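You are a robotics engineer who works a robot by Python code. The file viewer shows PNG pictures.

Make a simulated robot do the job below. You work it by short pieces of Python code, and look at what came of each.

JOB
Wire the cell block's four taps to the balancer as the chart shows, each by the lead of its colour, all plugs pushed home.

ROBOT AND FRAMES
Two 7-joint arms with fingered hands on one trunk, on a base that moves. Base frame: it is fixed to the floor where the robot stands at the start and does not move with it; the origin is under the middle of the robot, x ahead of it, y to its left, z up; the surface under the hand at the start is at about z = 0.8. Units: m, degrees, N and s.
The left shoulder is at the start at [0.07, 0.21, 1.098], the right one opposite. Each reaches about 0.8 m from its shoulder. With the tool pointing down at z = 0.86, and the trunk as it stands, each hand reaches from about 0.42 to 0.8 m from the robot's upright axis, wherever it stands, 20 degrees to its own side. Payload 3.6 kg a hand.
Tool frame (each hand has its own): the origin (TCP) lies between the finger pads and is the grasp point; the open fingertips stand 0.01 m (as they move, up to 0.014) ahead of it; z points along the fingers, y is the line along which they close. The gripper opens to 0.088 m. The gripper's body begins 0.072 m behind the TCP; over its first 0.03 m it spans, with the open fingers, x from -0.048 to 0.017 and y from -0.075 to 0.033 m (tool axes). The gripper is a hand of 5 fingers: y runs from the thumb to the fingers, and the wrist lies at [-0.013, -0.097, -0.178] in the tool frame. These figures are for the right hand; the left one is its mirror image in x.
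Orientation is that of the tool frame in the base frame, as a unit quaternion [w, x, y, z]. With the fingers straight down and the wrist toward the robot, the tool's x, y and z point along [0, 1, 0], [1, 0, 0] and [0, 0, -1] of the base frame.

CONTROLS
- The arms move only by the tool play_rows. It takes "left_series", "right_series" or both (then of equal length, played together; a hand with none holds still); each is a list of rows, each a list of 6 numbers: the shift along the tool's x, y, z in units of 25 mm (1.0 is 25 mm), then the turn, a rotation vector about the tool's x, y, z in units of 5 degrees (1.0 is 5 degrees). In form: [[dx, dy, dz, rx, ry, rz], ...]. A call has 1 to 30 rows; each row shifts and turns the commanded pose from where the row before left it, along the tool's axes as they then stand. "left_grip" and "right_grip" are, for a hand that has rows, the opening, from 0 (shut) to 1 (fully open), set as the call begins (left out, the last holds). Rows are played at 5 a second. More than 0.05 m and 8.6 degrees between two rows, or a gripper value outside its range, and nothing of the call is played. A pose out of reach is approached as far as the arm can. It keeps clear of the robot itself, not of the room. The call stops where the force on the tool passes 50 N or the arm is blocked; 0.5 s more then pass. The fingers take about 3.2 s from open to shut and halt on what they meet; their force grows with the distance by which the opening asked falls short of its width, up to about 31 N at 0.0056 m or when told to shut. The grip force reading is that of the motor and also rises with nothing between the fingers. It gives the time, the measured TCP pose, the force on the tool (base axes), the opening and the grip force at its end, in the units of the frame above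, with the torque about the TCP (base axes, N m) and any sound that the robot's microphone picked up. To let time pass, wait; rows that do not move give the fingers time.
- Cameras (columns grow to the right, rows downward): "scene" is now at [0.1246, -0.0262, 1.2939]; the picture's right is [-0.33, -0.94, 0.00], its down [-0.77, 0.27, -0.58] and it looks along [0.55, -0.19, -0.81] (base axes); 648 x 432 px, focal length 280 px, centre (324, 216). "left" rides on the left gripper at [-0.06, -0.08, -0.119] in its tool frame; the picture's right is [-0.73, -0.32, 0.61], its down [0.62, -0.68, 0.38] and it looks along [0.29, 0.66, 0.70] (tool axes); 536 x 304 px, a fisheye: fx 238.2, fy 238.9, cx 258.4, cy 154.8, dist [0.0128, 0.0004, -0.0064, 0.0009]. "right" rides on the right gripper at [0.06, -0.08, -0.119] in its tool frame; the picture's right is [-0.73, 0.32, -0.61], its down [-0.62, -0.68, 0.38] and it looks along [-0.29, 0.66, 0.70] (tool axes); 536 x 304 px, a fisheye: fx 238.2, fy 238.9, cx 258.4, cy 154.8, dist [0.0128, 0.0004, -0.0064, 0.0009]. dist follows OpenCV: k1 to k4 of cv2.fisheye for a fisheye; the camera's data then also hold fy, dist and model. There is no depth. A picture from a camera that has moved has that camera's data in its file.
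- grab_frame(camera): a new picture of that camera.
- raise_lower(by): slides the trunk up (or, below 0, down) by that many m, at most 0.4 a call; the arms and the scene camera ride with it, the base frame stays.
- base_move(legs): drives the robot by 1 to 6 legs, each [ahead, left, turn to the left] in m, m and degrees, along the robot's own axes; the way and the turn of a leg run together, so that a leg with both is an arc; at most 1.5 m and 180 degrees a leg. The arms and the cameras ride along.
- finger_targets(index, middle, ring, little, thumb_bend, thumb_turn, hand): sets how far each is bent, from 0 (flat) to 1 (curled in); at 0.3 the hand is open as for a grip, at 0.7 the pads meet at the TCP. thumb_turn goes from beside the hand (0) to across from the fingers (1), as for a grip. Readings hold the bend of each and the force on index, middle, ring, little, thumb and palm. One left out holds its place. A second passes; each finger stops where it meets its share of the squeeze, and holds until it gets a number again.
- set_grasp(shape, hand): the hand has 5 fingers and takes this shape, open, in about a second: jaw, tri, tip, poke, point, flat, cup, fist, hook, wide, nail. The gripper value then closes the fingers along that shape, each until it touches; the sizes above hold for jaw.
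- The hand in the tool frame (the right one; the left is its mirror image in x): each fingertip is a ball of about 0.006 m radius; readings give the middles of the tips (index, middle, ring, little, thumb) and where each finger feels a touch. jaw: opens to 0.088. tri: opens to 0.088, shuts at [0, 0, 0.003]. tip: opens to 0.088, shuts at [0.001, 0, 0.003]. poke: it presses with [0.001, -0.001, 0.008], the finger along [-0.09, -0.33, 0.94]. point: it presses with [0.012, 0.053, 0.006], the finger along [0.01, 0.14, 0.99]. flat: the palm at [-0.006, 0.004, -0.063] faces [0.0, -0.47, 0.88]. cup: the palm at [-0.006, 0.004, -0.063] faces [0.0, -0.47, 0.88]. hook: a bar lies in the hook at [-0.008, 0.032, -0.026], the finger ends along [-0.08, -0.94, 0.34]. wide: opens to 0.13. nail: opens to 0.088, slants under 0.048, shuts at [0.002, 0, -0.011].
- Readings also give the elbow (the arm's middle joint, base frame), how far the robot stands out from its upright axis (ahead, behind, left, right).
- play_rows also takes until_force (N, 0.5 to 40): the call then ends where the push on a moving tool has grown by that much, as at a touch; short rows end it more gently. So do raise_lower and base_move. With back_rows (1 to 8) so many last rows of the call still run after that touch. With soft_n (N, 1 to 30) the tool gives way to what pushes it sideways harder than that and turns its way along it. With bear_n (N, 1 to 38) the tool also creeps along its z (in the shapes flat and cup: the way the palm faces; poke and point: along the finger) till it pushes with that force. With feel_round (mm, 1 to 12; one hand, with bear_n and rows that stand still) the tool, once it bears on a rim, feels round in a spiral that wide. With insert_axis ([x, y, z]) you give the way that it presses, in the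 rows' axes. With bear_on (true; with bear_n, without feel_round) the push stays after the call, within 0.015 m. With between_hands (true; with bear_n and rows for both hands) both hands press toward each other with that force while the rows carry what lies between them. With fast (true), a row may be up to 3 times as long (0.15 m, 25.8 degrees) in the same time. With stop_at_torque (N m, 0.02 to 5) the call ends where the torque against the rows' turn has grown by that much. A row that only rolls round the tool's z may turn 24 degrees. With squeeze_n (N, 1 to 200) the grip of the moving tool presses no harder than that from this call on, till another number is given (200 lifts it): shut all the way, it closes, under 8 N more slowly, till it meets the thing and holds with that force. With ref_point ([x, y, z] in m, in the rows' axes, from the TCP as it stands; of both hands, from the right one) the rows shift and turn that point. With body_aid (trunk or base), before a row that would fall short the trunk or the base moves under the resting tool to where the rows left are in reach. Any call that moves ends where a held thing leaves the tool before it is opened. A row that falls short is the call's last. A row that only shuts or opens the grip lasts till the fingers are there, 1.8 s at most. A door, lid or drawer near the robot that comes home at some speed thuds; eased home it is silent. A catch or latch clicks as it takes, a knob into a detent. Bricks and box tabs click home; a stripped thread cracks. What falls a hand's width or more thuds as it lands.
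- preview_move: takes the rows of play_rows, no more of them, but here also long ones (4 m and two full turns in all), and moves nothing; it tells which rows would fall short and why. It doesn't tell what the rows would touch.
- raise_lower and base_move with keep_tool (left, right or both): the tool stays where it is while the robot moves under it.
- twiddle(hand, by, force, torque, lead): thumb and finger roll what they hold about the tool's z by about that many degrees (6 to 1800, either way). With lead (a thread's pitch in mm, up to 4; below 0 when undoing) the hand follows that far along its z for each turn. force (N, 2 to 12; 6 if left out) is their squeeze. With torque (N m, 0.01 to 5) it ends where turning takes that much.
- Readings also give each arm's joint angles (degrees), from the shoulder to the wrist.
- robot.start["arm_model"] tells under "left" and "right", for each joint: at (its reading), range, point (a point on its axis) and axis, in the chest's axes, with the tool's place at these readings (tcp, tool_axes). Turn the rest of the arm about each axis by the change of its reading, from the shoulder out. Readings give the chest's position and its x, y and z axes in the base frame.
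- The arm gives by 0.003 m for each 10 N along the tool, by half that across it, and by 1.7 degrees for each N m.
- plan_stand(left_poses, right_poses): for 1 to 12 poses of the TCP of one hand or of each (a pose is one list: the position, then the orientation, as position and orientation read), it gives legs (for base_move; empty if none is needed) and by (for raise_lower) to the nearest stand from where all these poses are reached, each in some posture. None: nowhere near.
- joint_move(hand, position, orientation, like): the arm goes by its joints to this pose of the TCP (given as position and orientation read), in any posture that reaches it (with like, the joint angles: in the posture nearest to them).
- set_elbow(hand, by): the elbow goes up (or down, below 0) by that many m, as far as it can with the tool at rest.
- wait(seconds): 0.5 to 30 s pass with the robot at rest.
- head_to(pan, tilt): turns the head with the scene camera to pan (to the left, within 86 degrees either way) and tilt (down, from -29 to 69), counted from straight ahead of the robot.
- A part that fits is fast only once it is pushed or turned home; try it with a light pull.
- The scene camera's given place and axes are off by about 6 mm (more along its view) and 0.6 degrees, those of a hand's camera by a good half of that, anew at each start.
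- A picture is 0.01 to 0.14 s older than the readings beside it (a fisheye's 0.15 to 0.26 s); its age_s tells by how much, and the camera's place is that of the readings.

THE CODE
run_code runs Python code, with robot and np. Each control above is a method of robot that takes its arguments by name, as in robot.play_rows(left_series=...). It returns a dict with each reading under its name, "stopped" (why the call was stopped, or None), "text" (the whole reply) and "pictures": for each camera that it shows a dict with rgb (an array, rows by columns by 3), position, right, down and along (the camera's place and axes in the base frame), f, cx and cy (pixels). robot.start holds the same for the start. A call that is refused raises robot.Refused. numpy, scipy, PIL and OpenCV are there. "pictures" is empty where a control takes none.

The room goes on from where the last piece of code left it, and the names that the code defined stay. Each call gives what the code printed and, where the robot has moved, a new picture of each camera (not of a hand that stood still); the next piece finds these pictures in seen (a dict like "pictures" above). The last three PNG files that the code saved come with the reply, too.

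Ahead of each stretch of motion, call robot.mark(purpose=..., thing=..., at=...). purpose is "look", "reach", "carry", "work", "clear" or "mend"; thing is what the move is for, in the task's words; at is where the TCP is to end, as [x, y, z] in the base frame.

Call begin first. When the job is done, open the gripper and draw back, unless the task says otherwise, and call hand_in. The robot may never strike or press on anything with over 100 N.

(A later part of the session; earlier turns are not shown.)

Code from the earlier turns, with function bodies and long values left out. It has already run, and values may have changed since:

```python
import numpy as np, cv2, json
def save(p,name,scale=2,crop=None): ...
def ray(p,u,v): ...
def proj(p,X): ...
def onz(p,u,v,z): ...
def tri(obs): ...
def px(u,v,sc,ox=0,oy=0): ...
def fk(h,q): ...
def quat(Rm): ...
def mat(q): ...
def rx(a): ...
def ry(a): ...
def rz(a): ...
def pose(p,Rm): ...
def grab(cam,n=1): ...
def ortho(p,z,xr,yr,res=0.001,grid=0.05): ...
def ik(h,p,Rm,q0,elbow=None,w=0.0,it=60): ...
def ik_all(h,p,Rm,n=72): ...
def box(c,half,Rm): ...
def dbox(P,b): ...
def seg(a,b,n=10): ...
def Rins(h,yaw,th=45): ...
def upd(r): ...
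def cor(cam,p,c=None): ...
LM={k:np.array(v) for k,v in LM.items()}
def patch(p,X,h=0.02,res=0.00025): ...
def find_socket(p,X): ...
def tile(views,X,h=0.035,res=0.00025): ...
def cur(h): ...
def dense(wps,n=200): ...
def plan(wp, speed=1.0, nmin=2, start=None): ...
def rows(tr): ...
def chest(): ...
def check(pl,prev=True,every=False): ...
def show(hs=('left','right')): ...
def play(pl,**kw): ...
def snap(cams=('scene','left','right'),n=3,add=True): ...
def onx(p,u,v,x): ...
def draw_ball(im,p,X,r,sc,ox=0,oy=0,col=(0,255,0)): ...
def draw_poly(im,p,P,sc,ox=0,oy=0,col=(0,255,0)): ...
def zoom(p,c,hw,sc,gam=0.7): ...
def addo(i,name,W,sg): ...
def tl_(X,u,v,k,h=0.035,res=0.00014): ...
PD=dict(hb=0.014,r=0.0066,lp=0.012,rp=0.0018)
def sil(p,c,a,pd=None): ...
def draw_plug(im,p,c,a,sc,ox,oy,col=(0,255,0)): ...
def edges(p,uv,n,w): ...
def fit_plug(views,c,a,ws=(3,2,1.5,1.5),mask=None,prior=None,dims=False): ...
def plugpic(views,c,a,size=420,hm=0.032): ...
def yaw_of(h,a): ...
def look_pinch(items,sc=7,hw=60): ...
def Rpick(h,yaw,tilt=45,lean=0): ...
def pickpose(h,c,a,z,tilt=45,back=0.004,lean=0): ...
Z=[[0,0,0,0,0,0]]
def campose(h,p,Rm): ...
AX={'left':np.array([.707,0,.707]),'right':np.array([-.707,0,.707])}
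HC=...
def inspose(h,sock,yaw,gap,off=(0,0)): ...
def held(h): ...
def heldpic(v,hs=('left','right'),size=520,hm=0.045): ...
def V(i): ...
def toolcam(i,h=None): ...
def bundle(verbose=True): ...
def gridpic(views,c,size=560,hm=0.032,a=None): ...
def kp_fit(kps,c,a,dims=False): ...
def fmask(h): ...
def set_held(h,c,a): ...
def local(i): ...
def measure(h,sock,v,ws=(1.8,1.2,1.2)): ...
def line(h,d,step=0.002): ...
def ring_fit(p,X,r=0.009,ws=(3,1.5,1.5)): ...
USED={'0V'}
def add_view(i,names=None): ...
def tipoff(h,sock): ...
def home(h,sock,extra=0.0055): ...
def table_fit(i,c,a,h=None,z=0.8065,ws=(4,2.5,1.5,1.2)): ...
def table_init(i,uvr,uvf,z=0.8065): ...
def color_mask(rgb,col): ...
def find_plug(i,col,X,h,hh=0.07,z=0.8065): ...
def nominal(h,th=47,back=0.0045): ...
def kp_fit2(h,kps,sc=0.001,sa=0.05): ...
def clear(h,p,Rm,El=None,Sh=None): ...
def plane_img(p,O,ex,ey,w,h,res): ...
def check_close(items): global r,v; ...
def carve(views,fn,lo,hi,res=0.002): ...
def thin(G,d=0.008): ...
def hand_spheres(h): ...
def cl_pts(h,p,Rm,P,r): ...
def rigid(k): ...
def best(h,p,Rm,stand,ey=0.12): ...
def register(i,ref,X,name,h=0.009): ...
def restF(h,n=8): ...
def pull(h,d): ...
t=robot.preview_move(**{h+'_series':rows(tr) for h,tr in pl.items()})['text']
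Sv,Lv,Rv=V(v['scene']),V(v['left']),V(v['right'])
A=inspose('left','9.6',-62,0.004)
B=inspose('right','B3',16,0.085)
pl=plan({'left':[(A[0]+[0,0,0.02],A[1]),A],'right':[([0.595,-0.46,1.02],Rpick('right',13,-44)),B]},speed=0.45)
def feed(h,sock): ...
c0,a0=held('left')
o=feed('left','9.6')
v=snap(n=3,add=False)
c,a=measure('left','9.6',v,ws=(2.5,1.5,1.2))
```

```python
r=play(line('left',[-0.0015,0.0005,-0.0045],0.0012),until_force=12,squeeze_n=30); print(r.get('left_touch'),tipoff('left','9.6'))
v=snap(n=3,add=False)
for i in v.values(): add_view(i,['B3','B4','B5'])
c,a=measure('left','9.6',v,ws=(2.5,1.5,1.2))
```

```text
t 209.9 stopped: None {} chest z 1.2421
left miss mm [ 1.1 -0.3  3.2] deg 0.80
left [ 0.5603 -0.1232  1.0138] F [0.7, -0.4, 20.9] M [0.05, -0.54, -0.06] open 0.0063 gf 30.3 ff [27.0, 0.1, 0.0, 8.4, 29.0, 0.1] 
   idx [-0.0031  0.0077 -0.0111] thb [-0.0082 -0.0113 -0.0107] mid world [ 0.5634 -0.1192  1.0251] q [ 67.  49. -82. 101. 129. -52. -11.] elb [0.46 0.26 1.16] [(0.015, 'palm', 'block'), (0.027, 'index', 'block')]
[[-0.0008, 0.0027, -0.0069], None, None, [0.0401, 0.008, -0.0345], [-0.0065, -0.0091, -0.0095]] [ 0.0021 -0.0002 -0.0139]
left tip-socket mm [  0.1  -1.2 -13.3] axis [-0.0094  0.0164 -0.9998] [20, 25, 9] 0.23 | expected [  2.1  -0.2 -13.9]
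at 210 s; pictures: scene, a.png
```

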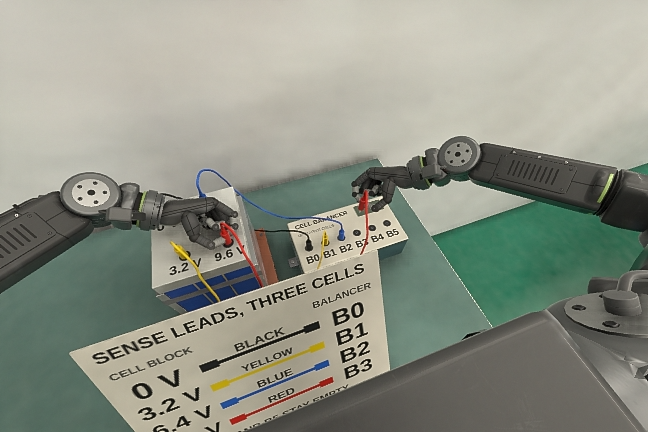

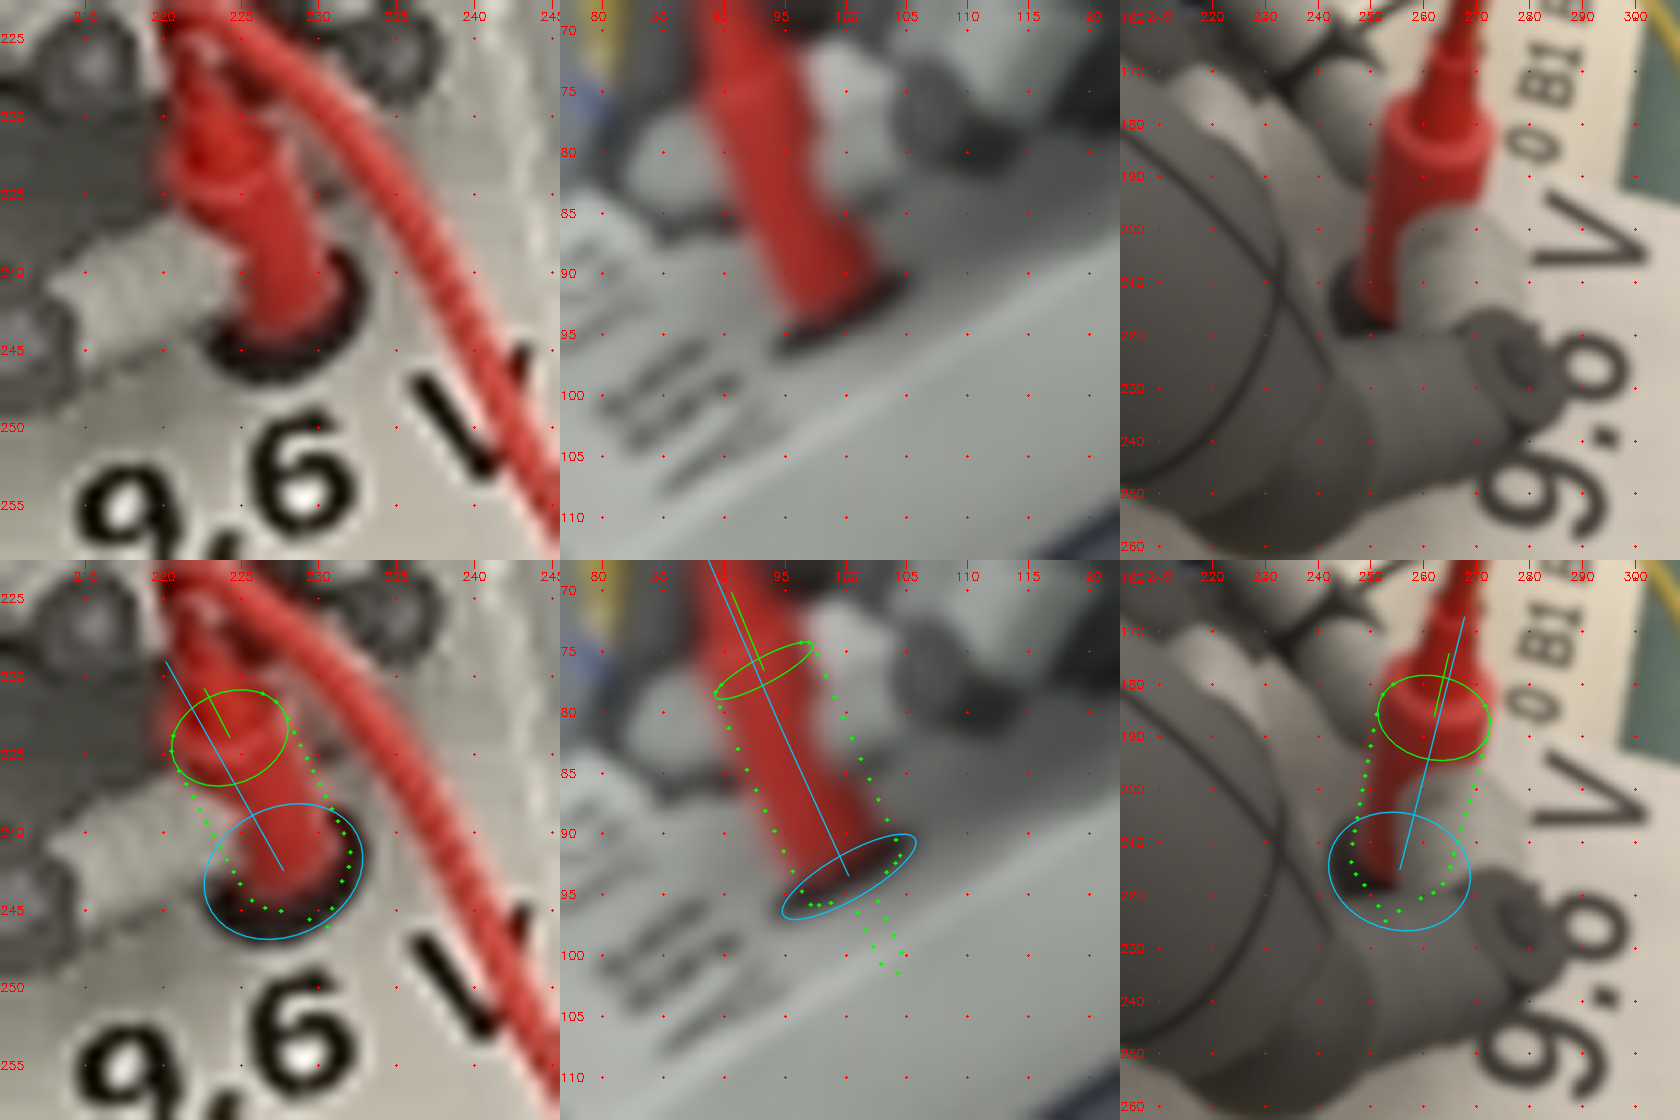

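```python
robot.mark(purpose='mend',thing='red plug in 9.6 V, more upright pinch',at=[0.56,-0.119,1.016])
r=play(line('left',[0,0,0.009],0.003))
r=upd(robot.play_rows(left_series=Z,left_grip=0.022/0.088))
Rn=Rins('left',-60,33); g=LM['9.6']+[0,0,0.0025+0.019]; pn=g-Rn@np.array([-0.0025,-0.002,-0.0107])
pl=plan({'left':[(pn,Rn)]},speed=0.6); check(pl,prev=False); r=play(pl)
v=snap(n=5,add=False)
for i in v.values(): add_view(i,['B3','B4','B5'])
set_held('left',LM['9.6']+[0,0,0.0025+PD['hb']],np.array([0,0,-1.])); c,a=measure('left','9.6',v,ws=(2.5,1.5,1.2)); set_held('left',c,a); print(HC['left'],AX['left'])
```

```text
t 211.0 stopped: None {} chest z 1.2414
left miss mm [ 0.   2.3 -8.2] deg 0.53
left [ 0.5603 -0.1209  1.0146] F [2.0, -0.5, -1.6] M [-0.03, -0.16, -0.06] open 0.0047 gf 29.8 ff [24.8, 0.1, 0.0, 2.5, 25.9, 0.0] 
   idx [-0.003   0.0082 -0.0109] thb [-0.0064 -0.0117 -0.0109] mid world [ 0.5641 -0.1167  1.0252] q [ 67.  49. -82. 101. 129. -52. -10.] elb [0.46 0.26 1.16] [(0.015, 'palm', 'block'), (0.027, 'index', 'block')]
left 7 rows; end q [ 76.  51. -88. 111. 110. -45.   3.] elbow [0.46 0.27 1.19] err 0.0000 [((0.016, 0), ('palm', 'block')), ((0.028, 0), ('index', 'block')), ((0.036, 0), ('wrist', 'block')), ((0.075, 0), ('fore', 'block'))]
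t 214.5 stopped: None {} chest z 1.2433
left miss mm [-0.6 -0.4  0.6] deg 0.23
left [ 0.5595 -0.1202  1.0157] F [0.9, 0.2, -0.7] M [0.01, 0.0, -0.01] open 0.0223 gf 0.0 ff [0.1, 0.0, 0.1, 0.0, 0.1, 0.0] 
   idx [-0.0022  0.0169 -0.01  ] thb [-0.0029 -0.0176 -0.0119] mid world [ 0.5626 -0.1179  1.0263] q [ 75.  52. -87. 112. 109. -45.   4.] elb [0.46 0.27 1.19] [(0.034, 'index', 'block'), (0.036, 'palm', 'block')]
left tip-socket mm [-0.2  0.3 -9.1] axis [ 0.0097  0.0574 -0.9983] [27, 28, 20] 0.27 | expected [  0.   0. -11.]
[-0.0006 -0.0012 -0.0071] [ 0.5765 -0.048   0.8157]
at 214 s; pictures: scene, left, a.png
```

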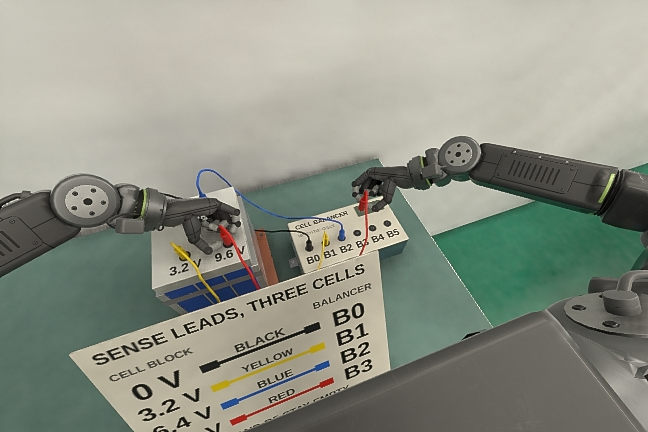

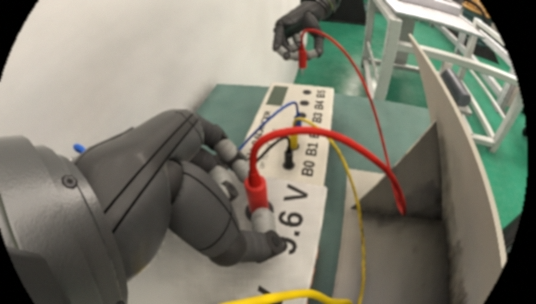

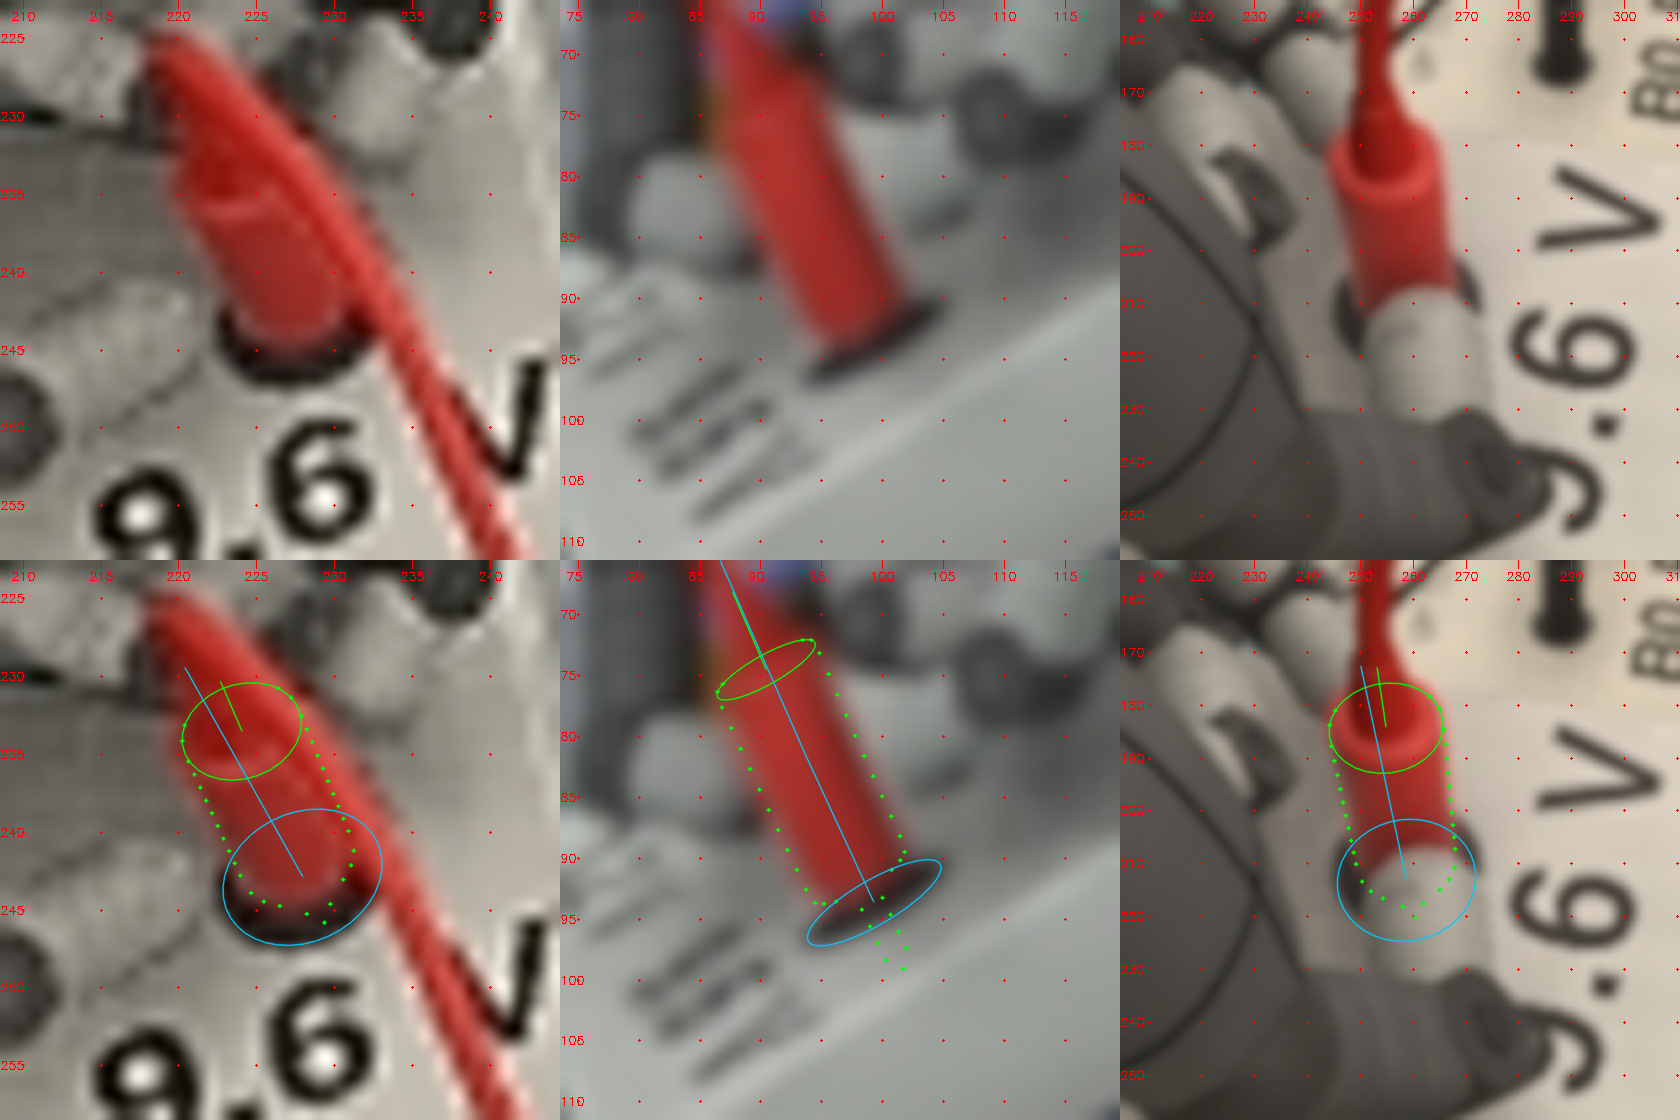

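```python
robot.mark(purpose='work',thing='red plug home in 9.6 V',at=[0.5595,-0.12,1.010])
r=upd(robot.play_rows(left_series=Z,left_grip=0,squeeze_n=30)); show(['left'])
r=play(line('left',[0,0,-0.013],0.0016),until_force=25); print(r.get('left_touch'),tipoff('left','9.6')); heard=r.get('heard')
v=snap(n=4,add=False)
for i in v.values(): add_view(i,['B3','B4','B5'])
c,a=measure('left','9.6',v,ws=(2.5,1.5,1.2))
```

```text
left [ 0.5599 -0.1197  1.0144] F [0.9, 0.1, 0.9] M [-0.02, 0.0, 0.01] open 0.0052 gf 30.2 ff [25.3, 0.1, 0.0, 0.0, 24.7, 0.0] 
   idx [-0.0034  0.0085 -0.0099] thb [-0.0013 -0.0124 -0.0107] mid world [ 0.5621 -0.1162  1.0243] q [ 75.  52. -87. 112. 109. -45.   3.] elb [0.46 0.27 1.19] [(0.033, 'index', 'block'), (0.035, 'palm', 'block')]
t 218.2 stopped: None {'heard': 'snap'} chest z 1.2423
left miss mm [1.9 0.4 7. ] deg 0.23
left [ 0.5618 -0.1193  1.0084] F [1.5, 2.7, 18.8] M [0.05, 0.01, -0.06] open 0.0069 gf 29.8 ff [29.2, 0.0, 0.0, 0.0, 31.2, 0.1] 
   idx [-0.003   0.008  -0.0104] thb [-0.0033 -0.0123 -0.0119] mid world [ 0.5637 -0.1156  1.0194] q [ 75.  52. -89. 111. 110. -44.   2.] elb [0.46 0.27 1.19] [(0.027, 'index', 'block'), (0.029, 'palm', 'block')]
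[[-0.0004, 0.0048, -0.006], None, None, None, [-0.0005, -0.0083, -0.007]] [ 0.0021  0.0011 -0.0164]
left tip-socket mm [ -0.4   0.7 -14.1] axis [-0.0115  0.0444 -0.9989] [18, 21, 18] 0.24 | expected [  2.1   1.1 -16.4]
at 218 s; pictures: scene, left, a.png
```

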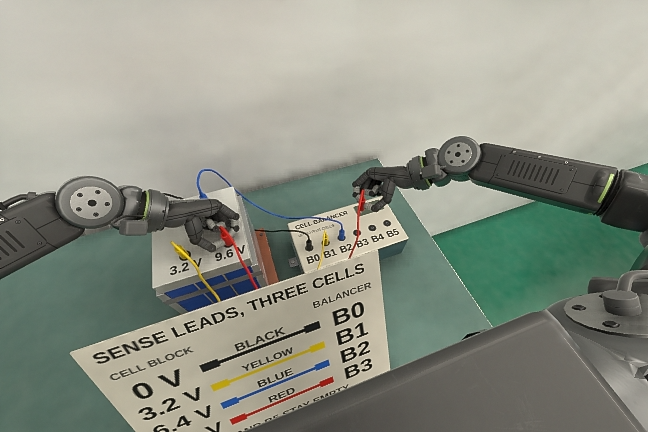

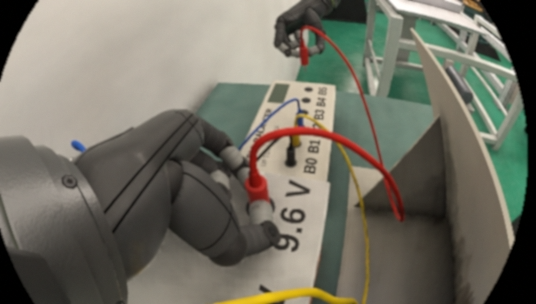

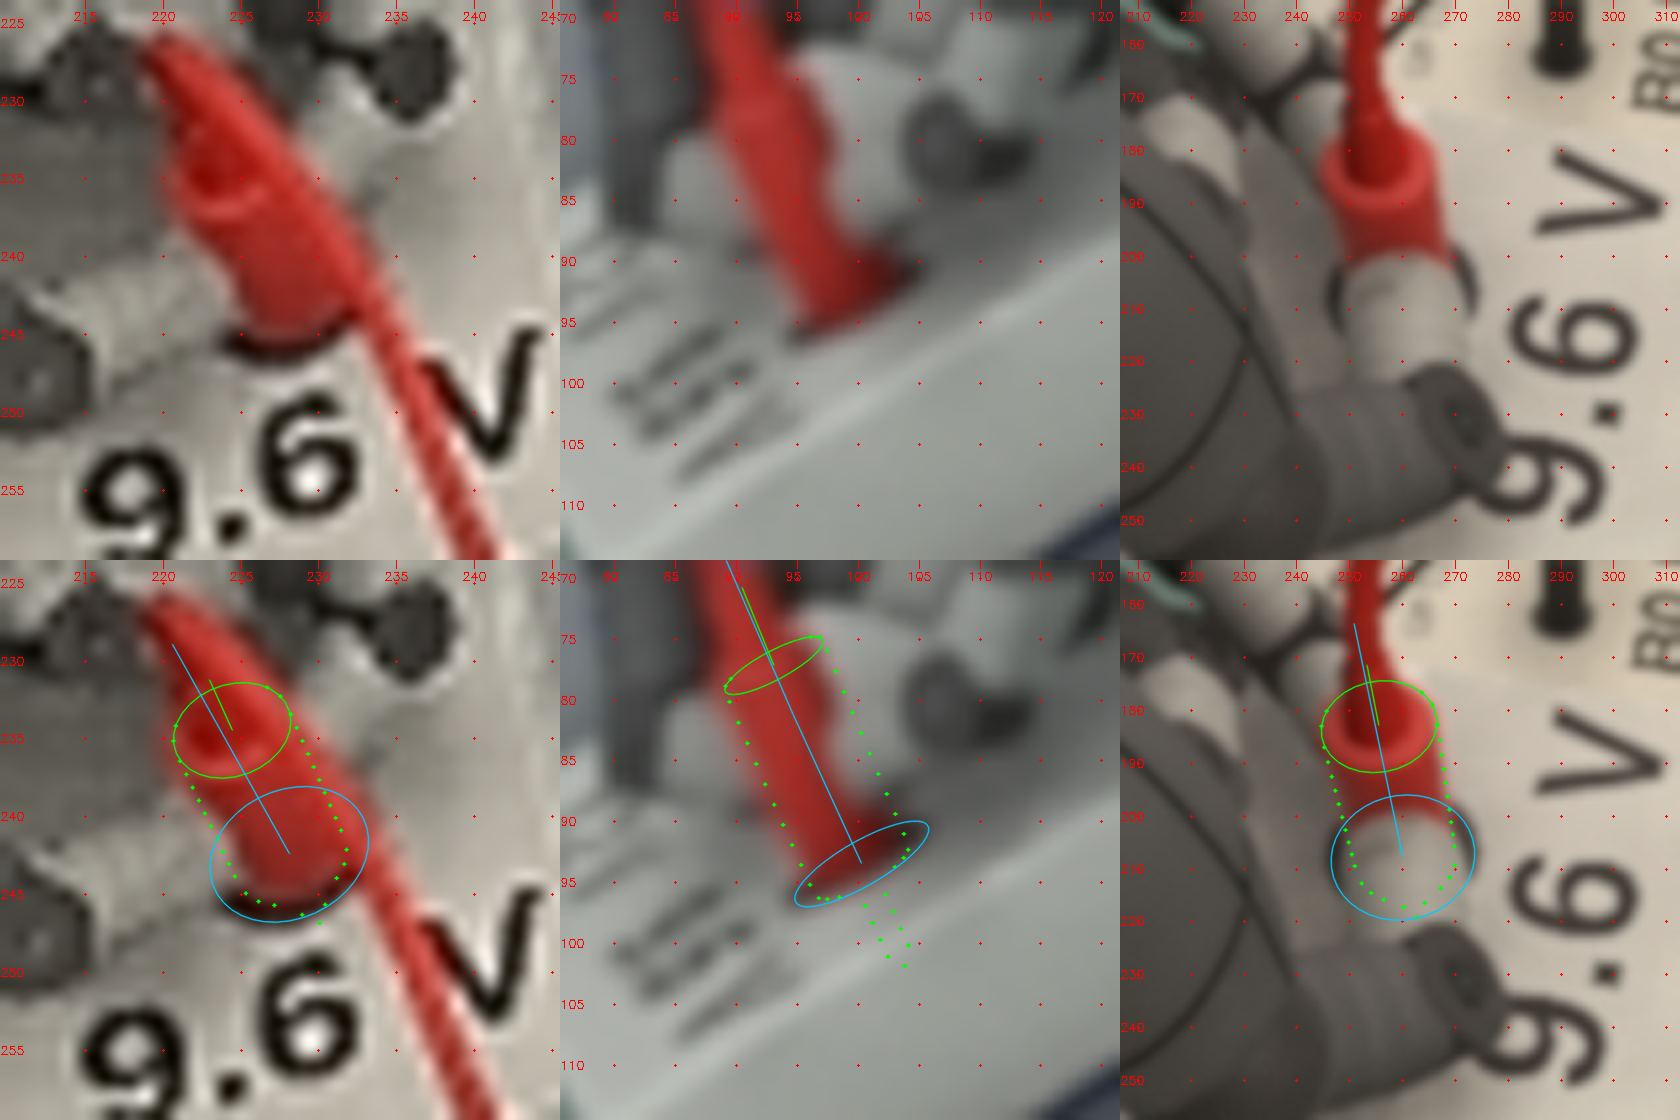

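```python
cr,ar=measure('right','B3',v); c0,a0=held('right'); 
if np.linalg.norm(cr-c0)<0.003 and np.linalg.norm(ar-a0)<0.12: set_held('right',(cr+c0)/2,ar+a0)
f,dz=pull('left',0.0095); USED.add('9.6')
if f>-0.9: f,dz=pull('left',0.0012+max(f,0)*0.0004)
if f<-0.9 and dz<0.0045:
    robot.mark(purpose='clear',thing='red plug in 9.6 V',at=[0.59,-0.05,1.15])
    r=upd(robot.play_rows(left_series=Z,left_grip=0.024/0.088))
    p1,Rl=cur('left'); u=rz(-60)@[0,1,0]
    B=inspose('right','B3',16,0.0045)
    robot.mark(purpose='carry',thing='red plug to B3',at=[float(x) for x in B[0]])
    pl=plan({'left':[(p1+0.02*u+[0,0,0.045],Rl),([0.59,-0.05,1.15],Rpick('left',-40,-30))],'right':[(B[0]+[0,0,0.055],B[1]),B]},speed=0.5)
    check(pl,prev=False); r=play(pl)
    v=snap(n=6,add=False)
    for i in v.values(): print(add_view(i,['B4','B5']))
    c,a=measure('right','B3',v)
```

```text
right tip-socket mm [-3.3 -2.2 84.3] axis [-0.0535 -0.0097 -0.9985] [18, 24, 4] 0.16 | expected [-1.9 -1.8 85.5]
t 219.9 stopped: None {'left_mean force': [2.75, 1.21, -0.24], 'right_mean force': [-0.02, 0.25, -0.16]} chest z 1.2424
left miss mm [-0.6 -0.8 -7.3] deg 0.34
left [ 0.5612 -0.1201  1.0106] F [1.8, 1.2, 0.2] M [0.01, 0.03, 0.0] open 0.0044 gf 30.1 ff [23.8, 0.1, 0.0, 0.0, 22.8, 0.0] 
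   idx [-0.003   0.0083 -0.0094] thb [-0.0021 -0.0131 -0.0108] mid world [ 0.563  -0.1163  1.0204] q [ 75.  52. -89. 112. 109. -44.   3.] elb [0.46 0.27 1.19] [(0.029, 'index', 'block'), (0.031, 'palm', 'block')]
rose mm 2.2
t 221.0 stopped: None {'left_mean force': [2.02, 0.15, -0.42], 'right_mean force': [0.33, -0.32, -0.03]} chest z 1.2424
left miss mm [ 1.1 -0.1 -1.3] deg 0.00
left [ 0.5623 -0.1202  1.0105] F [1.5, 0.3, -1.7] M [-0.04, 0.0, -0.01] open 0.0032 gf 29.6 ff [23.2, 0.1, 0.1, 0.0, 21.7, 0.1] 
   idx [-0.003   0.0077 -0.0085] thb [-0.0021 -0.0131 -0.0108] mid world [ 0.5637 -0.1163  1.02  ] q [ 75.  52. -88. 112. 109. -44.   3.] elb [0.46 0.27 1.19] [(0.029, 'index', 'block'), (0.03, 'palm', 'block')]
rose mm -0.1
at 221 s; pictures: scene, left, a.png
```

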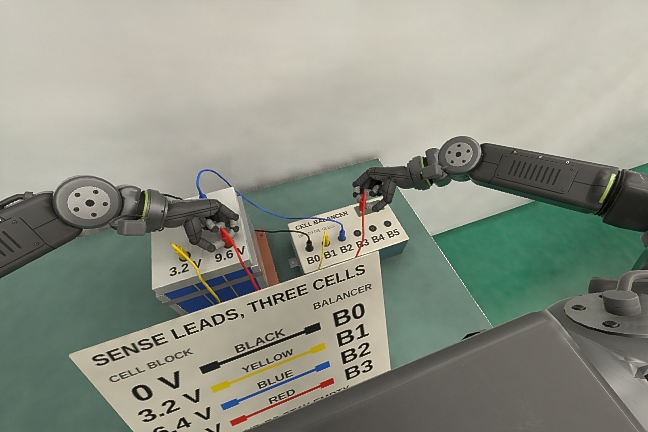

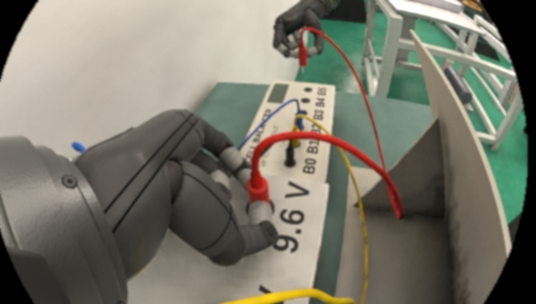

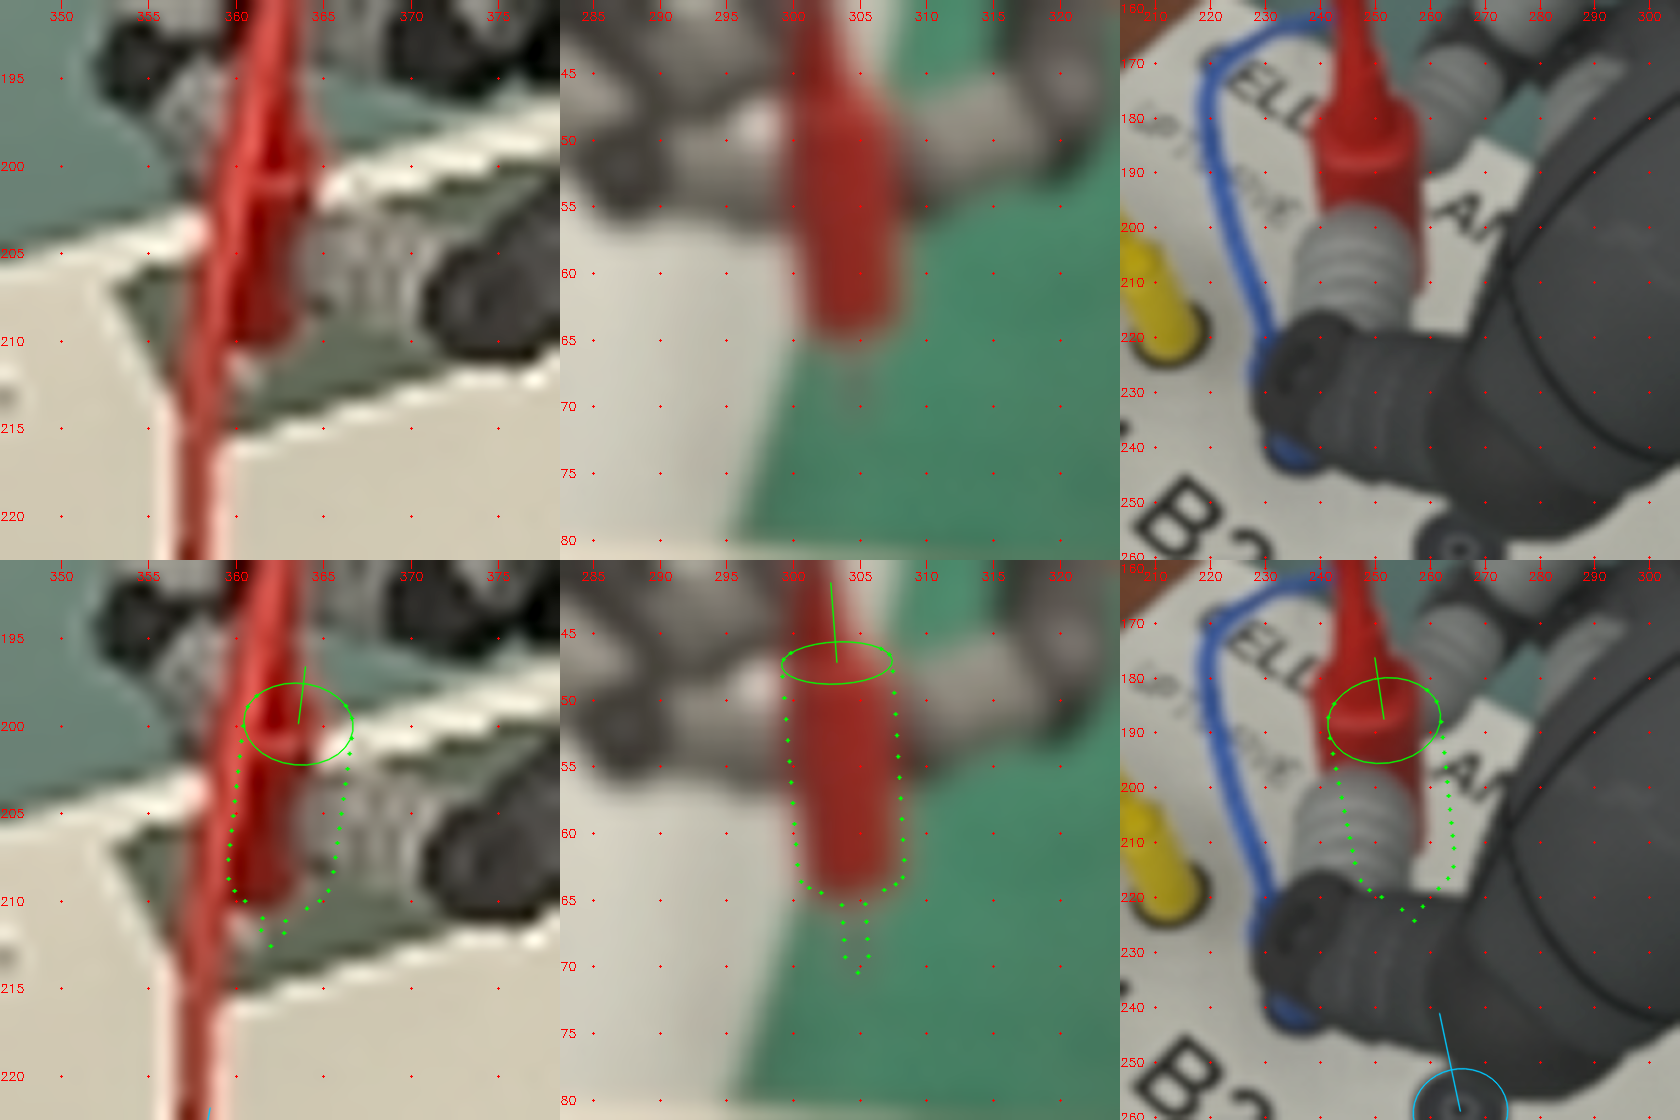

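```python
print(cur('left'),cur('right'))
print(HC,AX)
print(v)
```

```text
(array([ 0.5623, -0.1202,  1.0105]), array([[ 0.7242,  0.499 , -0.4759],
       [ 0.4158, -0.8666, -0.2759],
       [-0.5501,  0.0019, -0.8351]])) (array([ 0.5515, -0.3829,  0.9823]), array([[-0.1885,  0.9627, -0.1941],
       [ 0.6692,  0.2706,  0.6921],
       [ 0.7188,  0.0006, -0.6953]]))
{'left': array([-0.0006, -0.0012, -0.0071]), 'right': array([-0.0013, -0.0033, -0.0048])} {'left': array([ 0.5765, -0.048 ,  0.8157]), 'right': array([-0.7156, -0.0256,  0.698 ])}
{'scene': 152, 'left': 153, 'right': 154}
at 221 s; pictures: none, as the robot has not moved
```

```python
Sv,Lv,Rv=V(v['scene']),V(v['left']),V(v['right'])
set_held('right',*kp_fit2('right',[(Sv,'r',(362.2,199.6),.5),(Sv,'f',(360.8,208.5),.5),(Lv,'r',(303.5,47.3),.6),(Lv,'f',(304.2,63.6),.4),(Lv,'t',(304.7,70.3),.6),(Rv,'r',(247.8,183.0),.4),(Rv,'f',(250.8,209),1.0)],0.002,0.1))
print(HC,AX)
robot.mark(purpose='work',thing='red plug in the 9.6 V tap (light pull)',at=(cur('left')[0]+[0,0,0.0015]).tolist())
print(pull('left',0.0015))
print(tipoff('left','9.6')*1000)
```

```text
kp res [-0.3  0.2  0.1 -0.1 -1.4 -0.3 -0.3 -1.1 -0.   0.8 -0.1  0.4  0.   0.1 -0.9  1.3  0.3 -0.  -0.5]
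{'left': array([-0.0006, -0.0012, -0.0071]), 'right': array([ 0.0012, -0.0043, -0.0031])} {'left': array([ 0.5765, -0.048 ,  0.8157]), 'right': array([-0.6927, -0.063 ,  0.7184])}
t 221.9 stopped: None {'left_mean force': [1.89, -0.25, -0.85], 'right_mean force': [-0.31, 0.16, -0.16]} chest z 1.2425
left miss mm [-1.   0.2  0.1] deg 0.04
left [ 0.5613 -0.12    1.0121] F [2.1, -0.1, -0.8] M [-0.03, -0.01, 0.0] open 0.0029 gf 30.1 ff [24.0, 0.0, 0.0, 0.1, 22.5, 0.0] 
   idx [-0.003   0.0077 -0.0085] thb [-0.0013 -0.0122 -0.0112] mid world [ 0.5633 -0.1162  1.0215] q [ 76.  52. -88. 112. 110. -45.   3.] elb [0.46 0.27 1.19] [(0.03, 'index', 'block'), (0.032, 'palm', 'block')]
rose mm 1.6
(-0.8333333333333334, np.float64(0.0016000000000000458))
[  1.5043   0.4755 -12.7053]
at 222 s; pictures: scene
```

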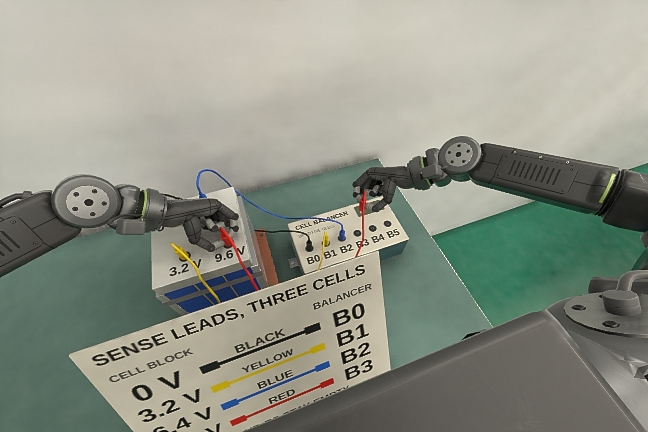

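```python
v2=snap(n=6,add=False)
print(PD)
ims=[]
for vv in (v,v2):
    vs=[V(vv[k]) for k in ('scene','left','right')]
    gp=gridpic(vs,LM['9.6']+[0,0,0.008]); ims.append(np.hstack([g[0] for g in gp]))
save(np.vstack(ims),'a.png',1)
save(V(v2['left'])['rgb'],'b.png',2)
```

```text
{'hb': 0.0136, 'r': 0.0063, 'lp': 0.0135, 'rp': 0.0014}
at 222 s; pictures: a.png, b.png
```

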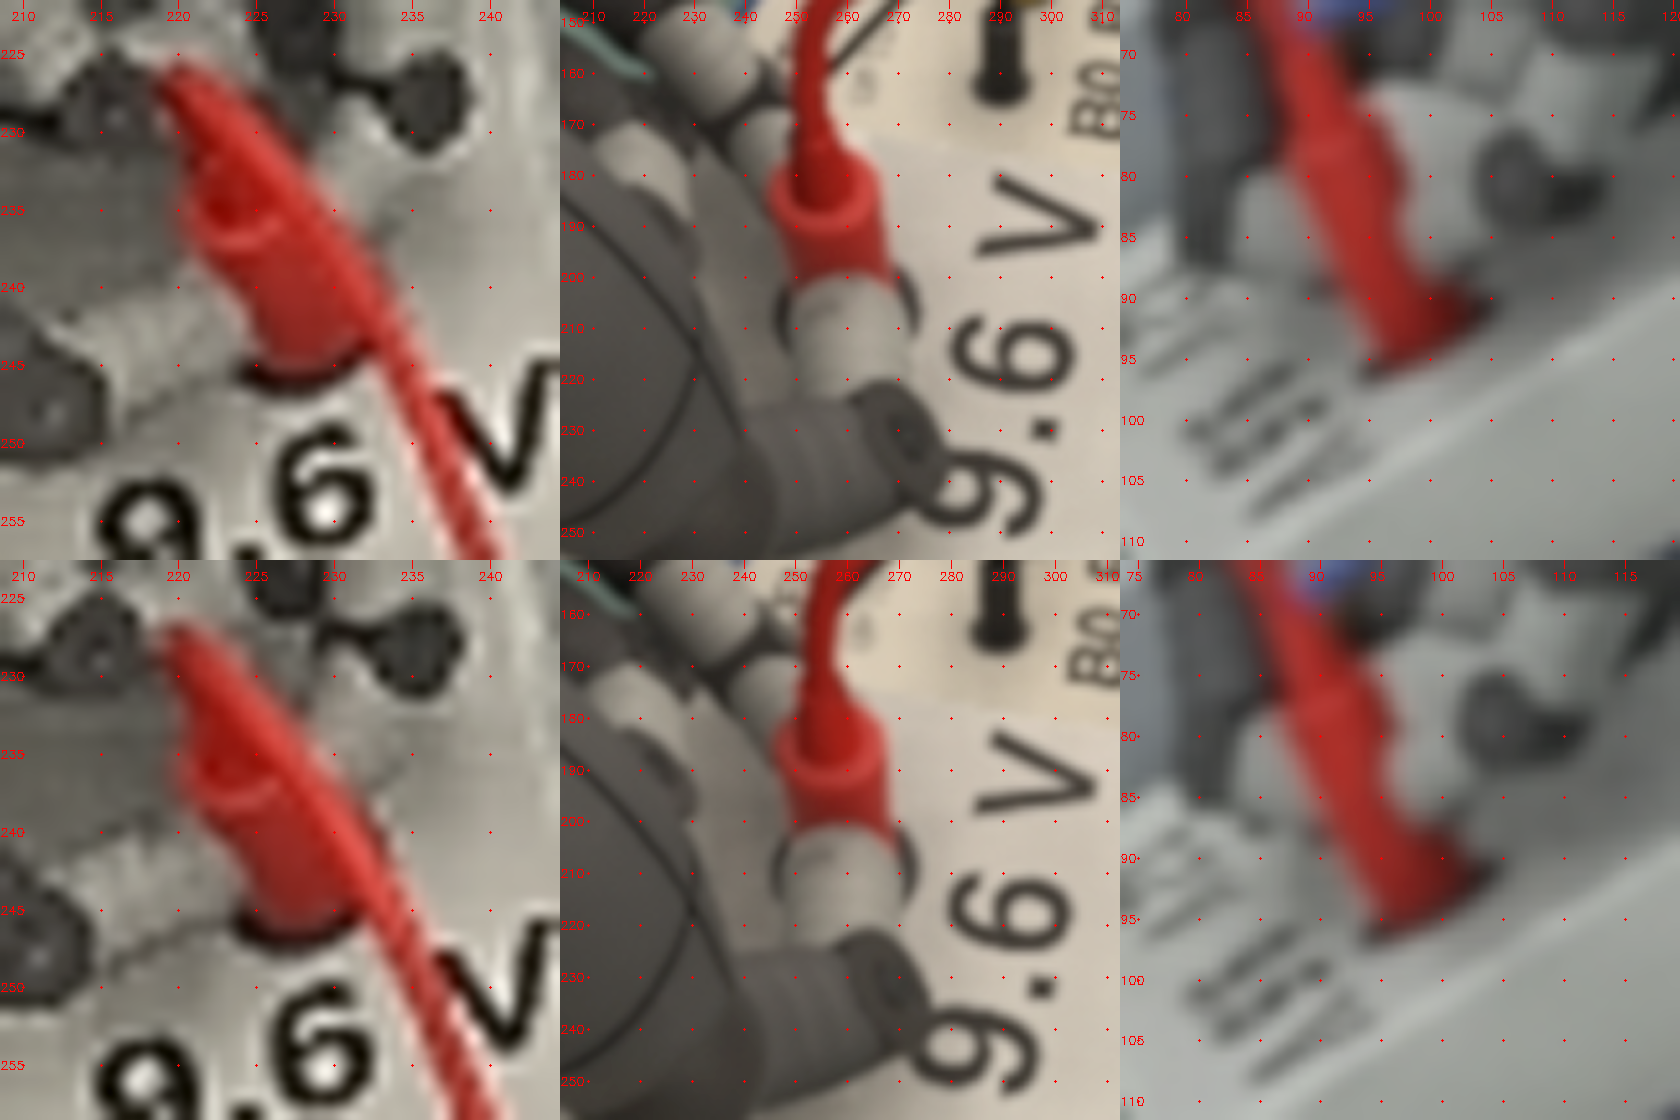

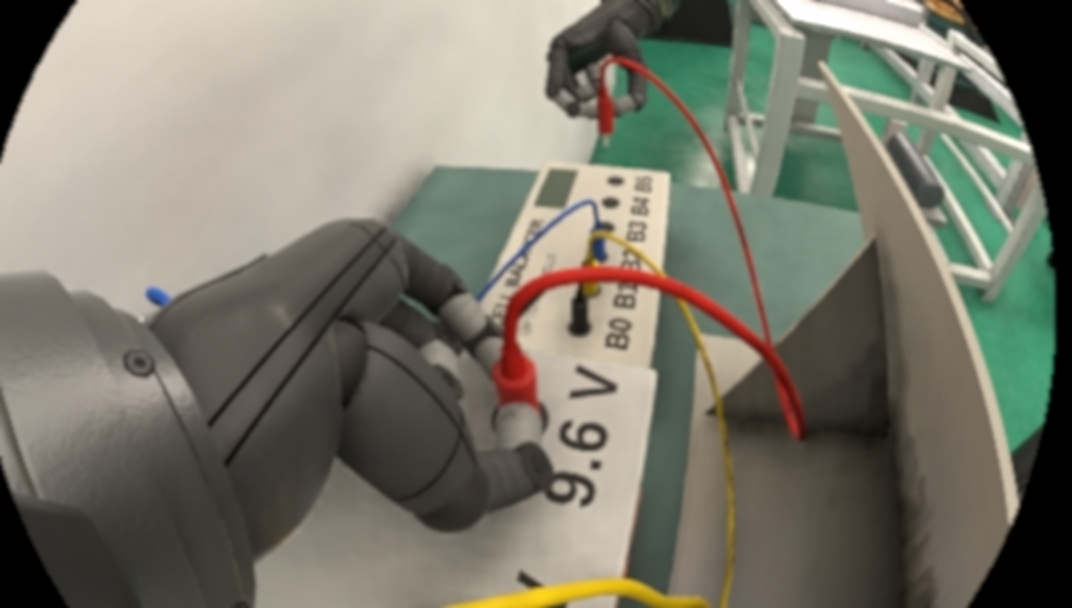

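```python
HC['right']=(HC['right']+np.array([-0.0008,-0.0034,-0.0052]))/2
a=(AX['right']+np.array([-0.717,0.004,0.697]))/2; AX['right']=a/np.linalg.norm(a)
p1,Rl=cur('left')
B=inspose('right','B3',16,0.0055)
print(B[0],cur('right')[0])
wp={'left':[(p1+0.02*(rz(-60)@np.array([0,1,0]))+np.array([0,0,0.045]),Rl),(np.array([0.59,-0.05,1.15]),Rpick('left',-40,-30))],'right':[(B[0]+[0,0,0.045],B[1]),B]}
pl=plan(wp,speed=0.5)
print(check(pl,prev=True))
```

```text
[ 0.552  -0.3833  0.9021] [ 0.5515 -0.3831  0.9822]
left 13 rows; end q [ 93.  66. -83. 120. 108. -53.  27.] elbow [0.41 0.32 1.25] err 0.0000 [((0.03, 0), ('index', 'block')), ((0.032, 0), ('palm', 'block')), ((0.058, 0), ('wrist', 'block')), ((0.103, 0), ('fore', 'chart'))]
right 13 rows; end q [ 28.  69. -58. 102. 126. -31. -19.] elbow [ 0.24 -0.63  1.13] err 0.0000 [((0.041, 13), ('palm', 'bal')), ((0.049, 13), ('index', 'bal')), ((0.061, 13), ('wrist', 'bal')), ((0.111, 13), ('fore', 'bal'))]
every row is in reach
None
at 222 s; pictures: scene
```

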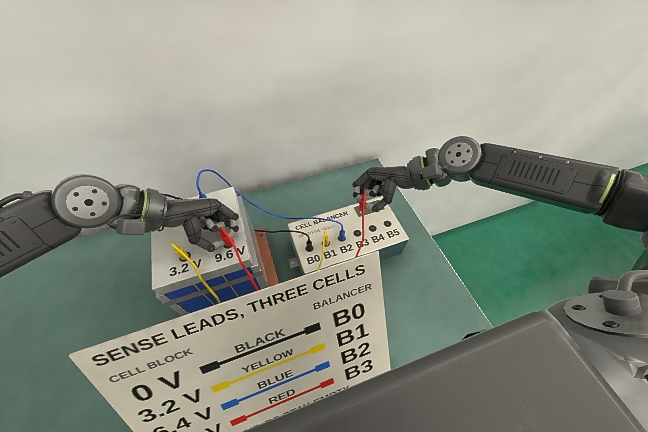

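```python
robot.mark(purpose='clear',thing='red plug in the 9.6 V tap',at=[0.59,-0.05,1.15])
r=upd(robot.play_rows(left_series=Z,left_grip=0.024/0.088)); show(['left'])
if r['left_opening']>0.018 if 'left_opening' in r else True:
    p1,Rl=cur('left')
    wp={'left':[(p1+0.02*(rz(-60)@np.array([0,1,0]))+np.array([0,0,0.045]),Rl),(np.array([0.59,-0.05,1.15]),Rpick('left',-40,-30))],'right':[(B[0]+[0,0,0.045],B[1]),B]}
    print([k for k in r if 'open' in k], len(Z))
```

```text
left [ 0.5619 -0.1204  1.0136] F [-0.5, -0.1, 0.7] M [0.0, 0.01, 0.0] open 0.0241 gf 0.1 ff [0.1, 0.0, 0.1, 0.0, 0.0, 0.0] 
   idx [-0.0017  0.0192 -0.0091] thb [-0.0017 -0.0186 -0.0106] mid world [ 0.5655 -0.1187  1.0228] q [ 76.  52. -88. 112. 110. -45.   3.] elb [0.46 0.28 1.19] [(0.032, 'index', 'block'), (0.034, 'palm', 'block')]
['left_opening', 'right_opening'] 1
at 224 s; pictures: scene, left
```

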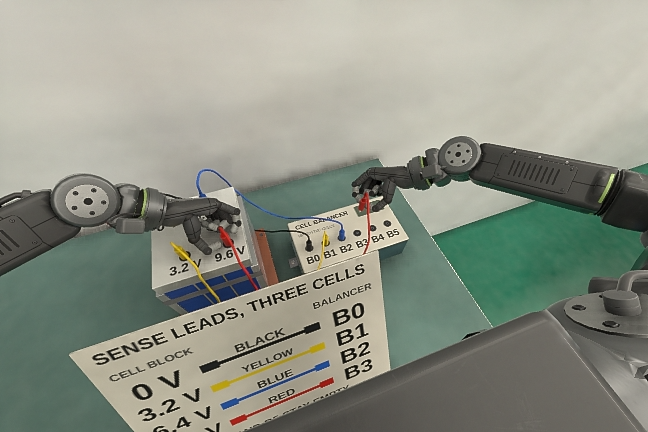

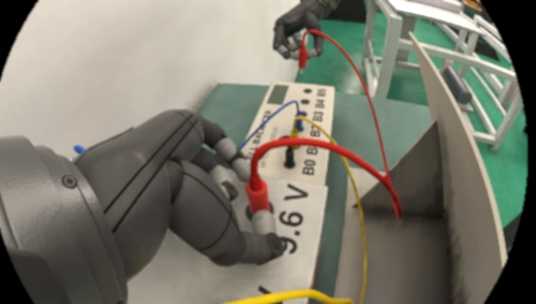

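```python
v3=snap(n=6,add=False)
show(['right'])
c,a=held('right')
ims=[]
for vv in (v2,v3):
    vs=[V(vv[k]) for k in ('scene','left','right')]
    gp=gridpic(vs,c+a*0.005); ims.append(np.hstack([g[0] for g in gp]))
save(np.vstack(ims),'a.png',1)
save(V(v3['right'])['rgb'],'b.png',2)
```

```text
right [ 0.5511 -0.3831  0.9823] F [-0.7, 0.4, -0.1] M [-0.04, 0.02, 0.0] open 0.0068 gf 10.1 ff [8.0, 0.0, 0.1, 0.1, 8.1, 0.0] 
   idx [ 0.0036  0.008  -0.0106] thb [ 0.0014 -0.0127 -0.0118] mid world [ 0.5505 -0.3898  0.9919] q [ 36.  77. -57. 111. 122. -35.  -3.] elb [ 0.23 -0.65  1.17] [(0.119, 'palm', 'bal'), (0.127, 'cam', 'chart')]
at 224 s; pictures: a.png, b.png
```

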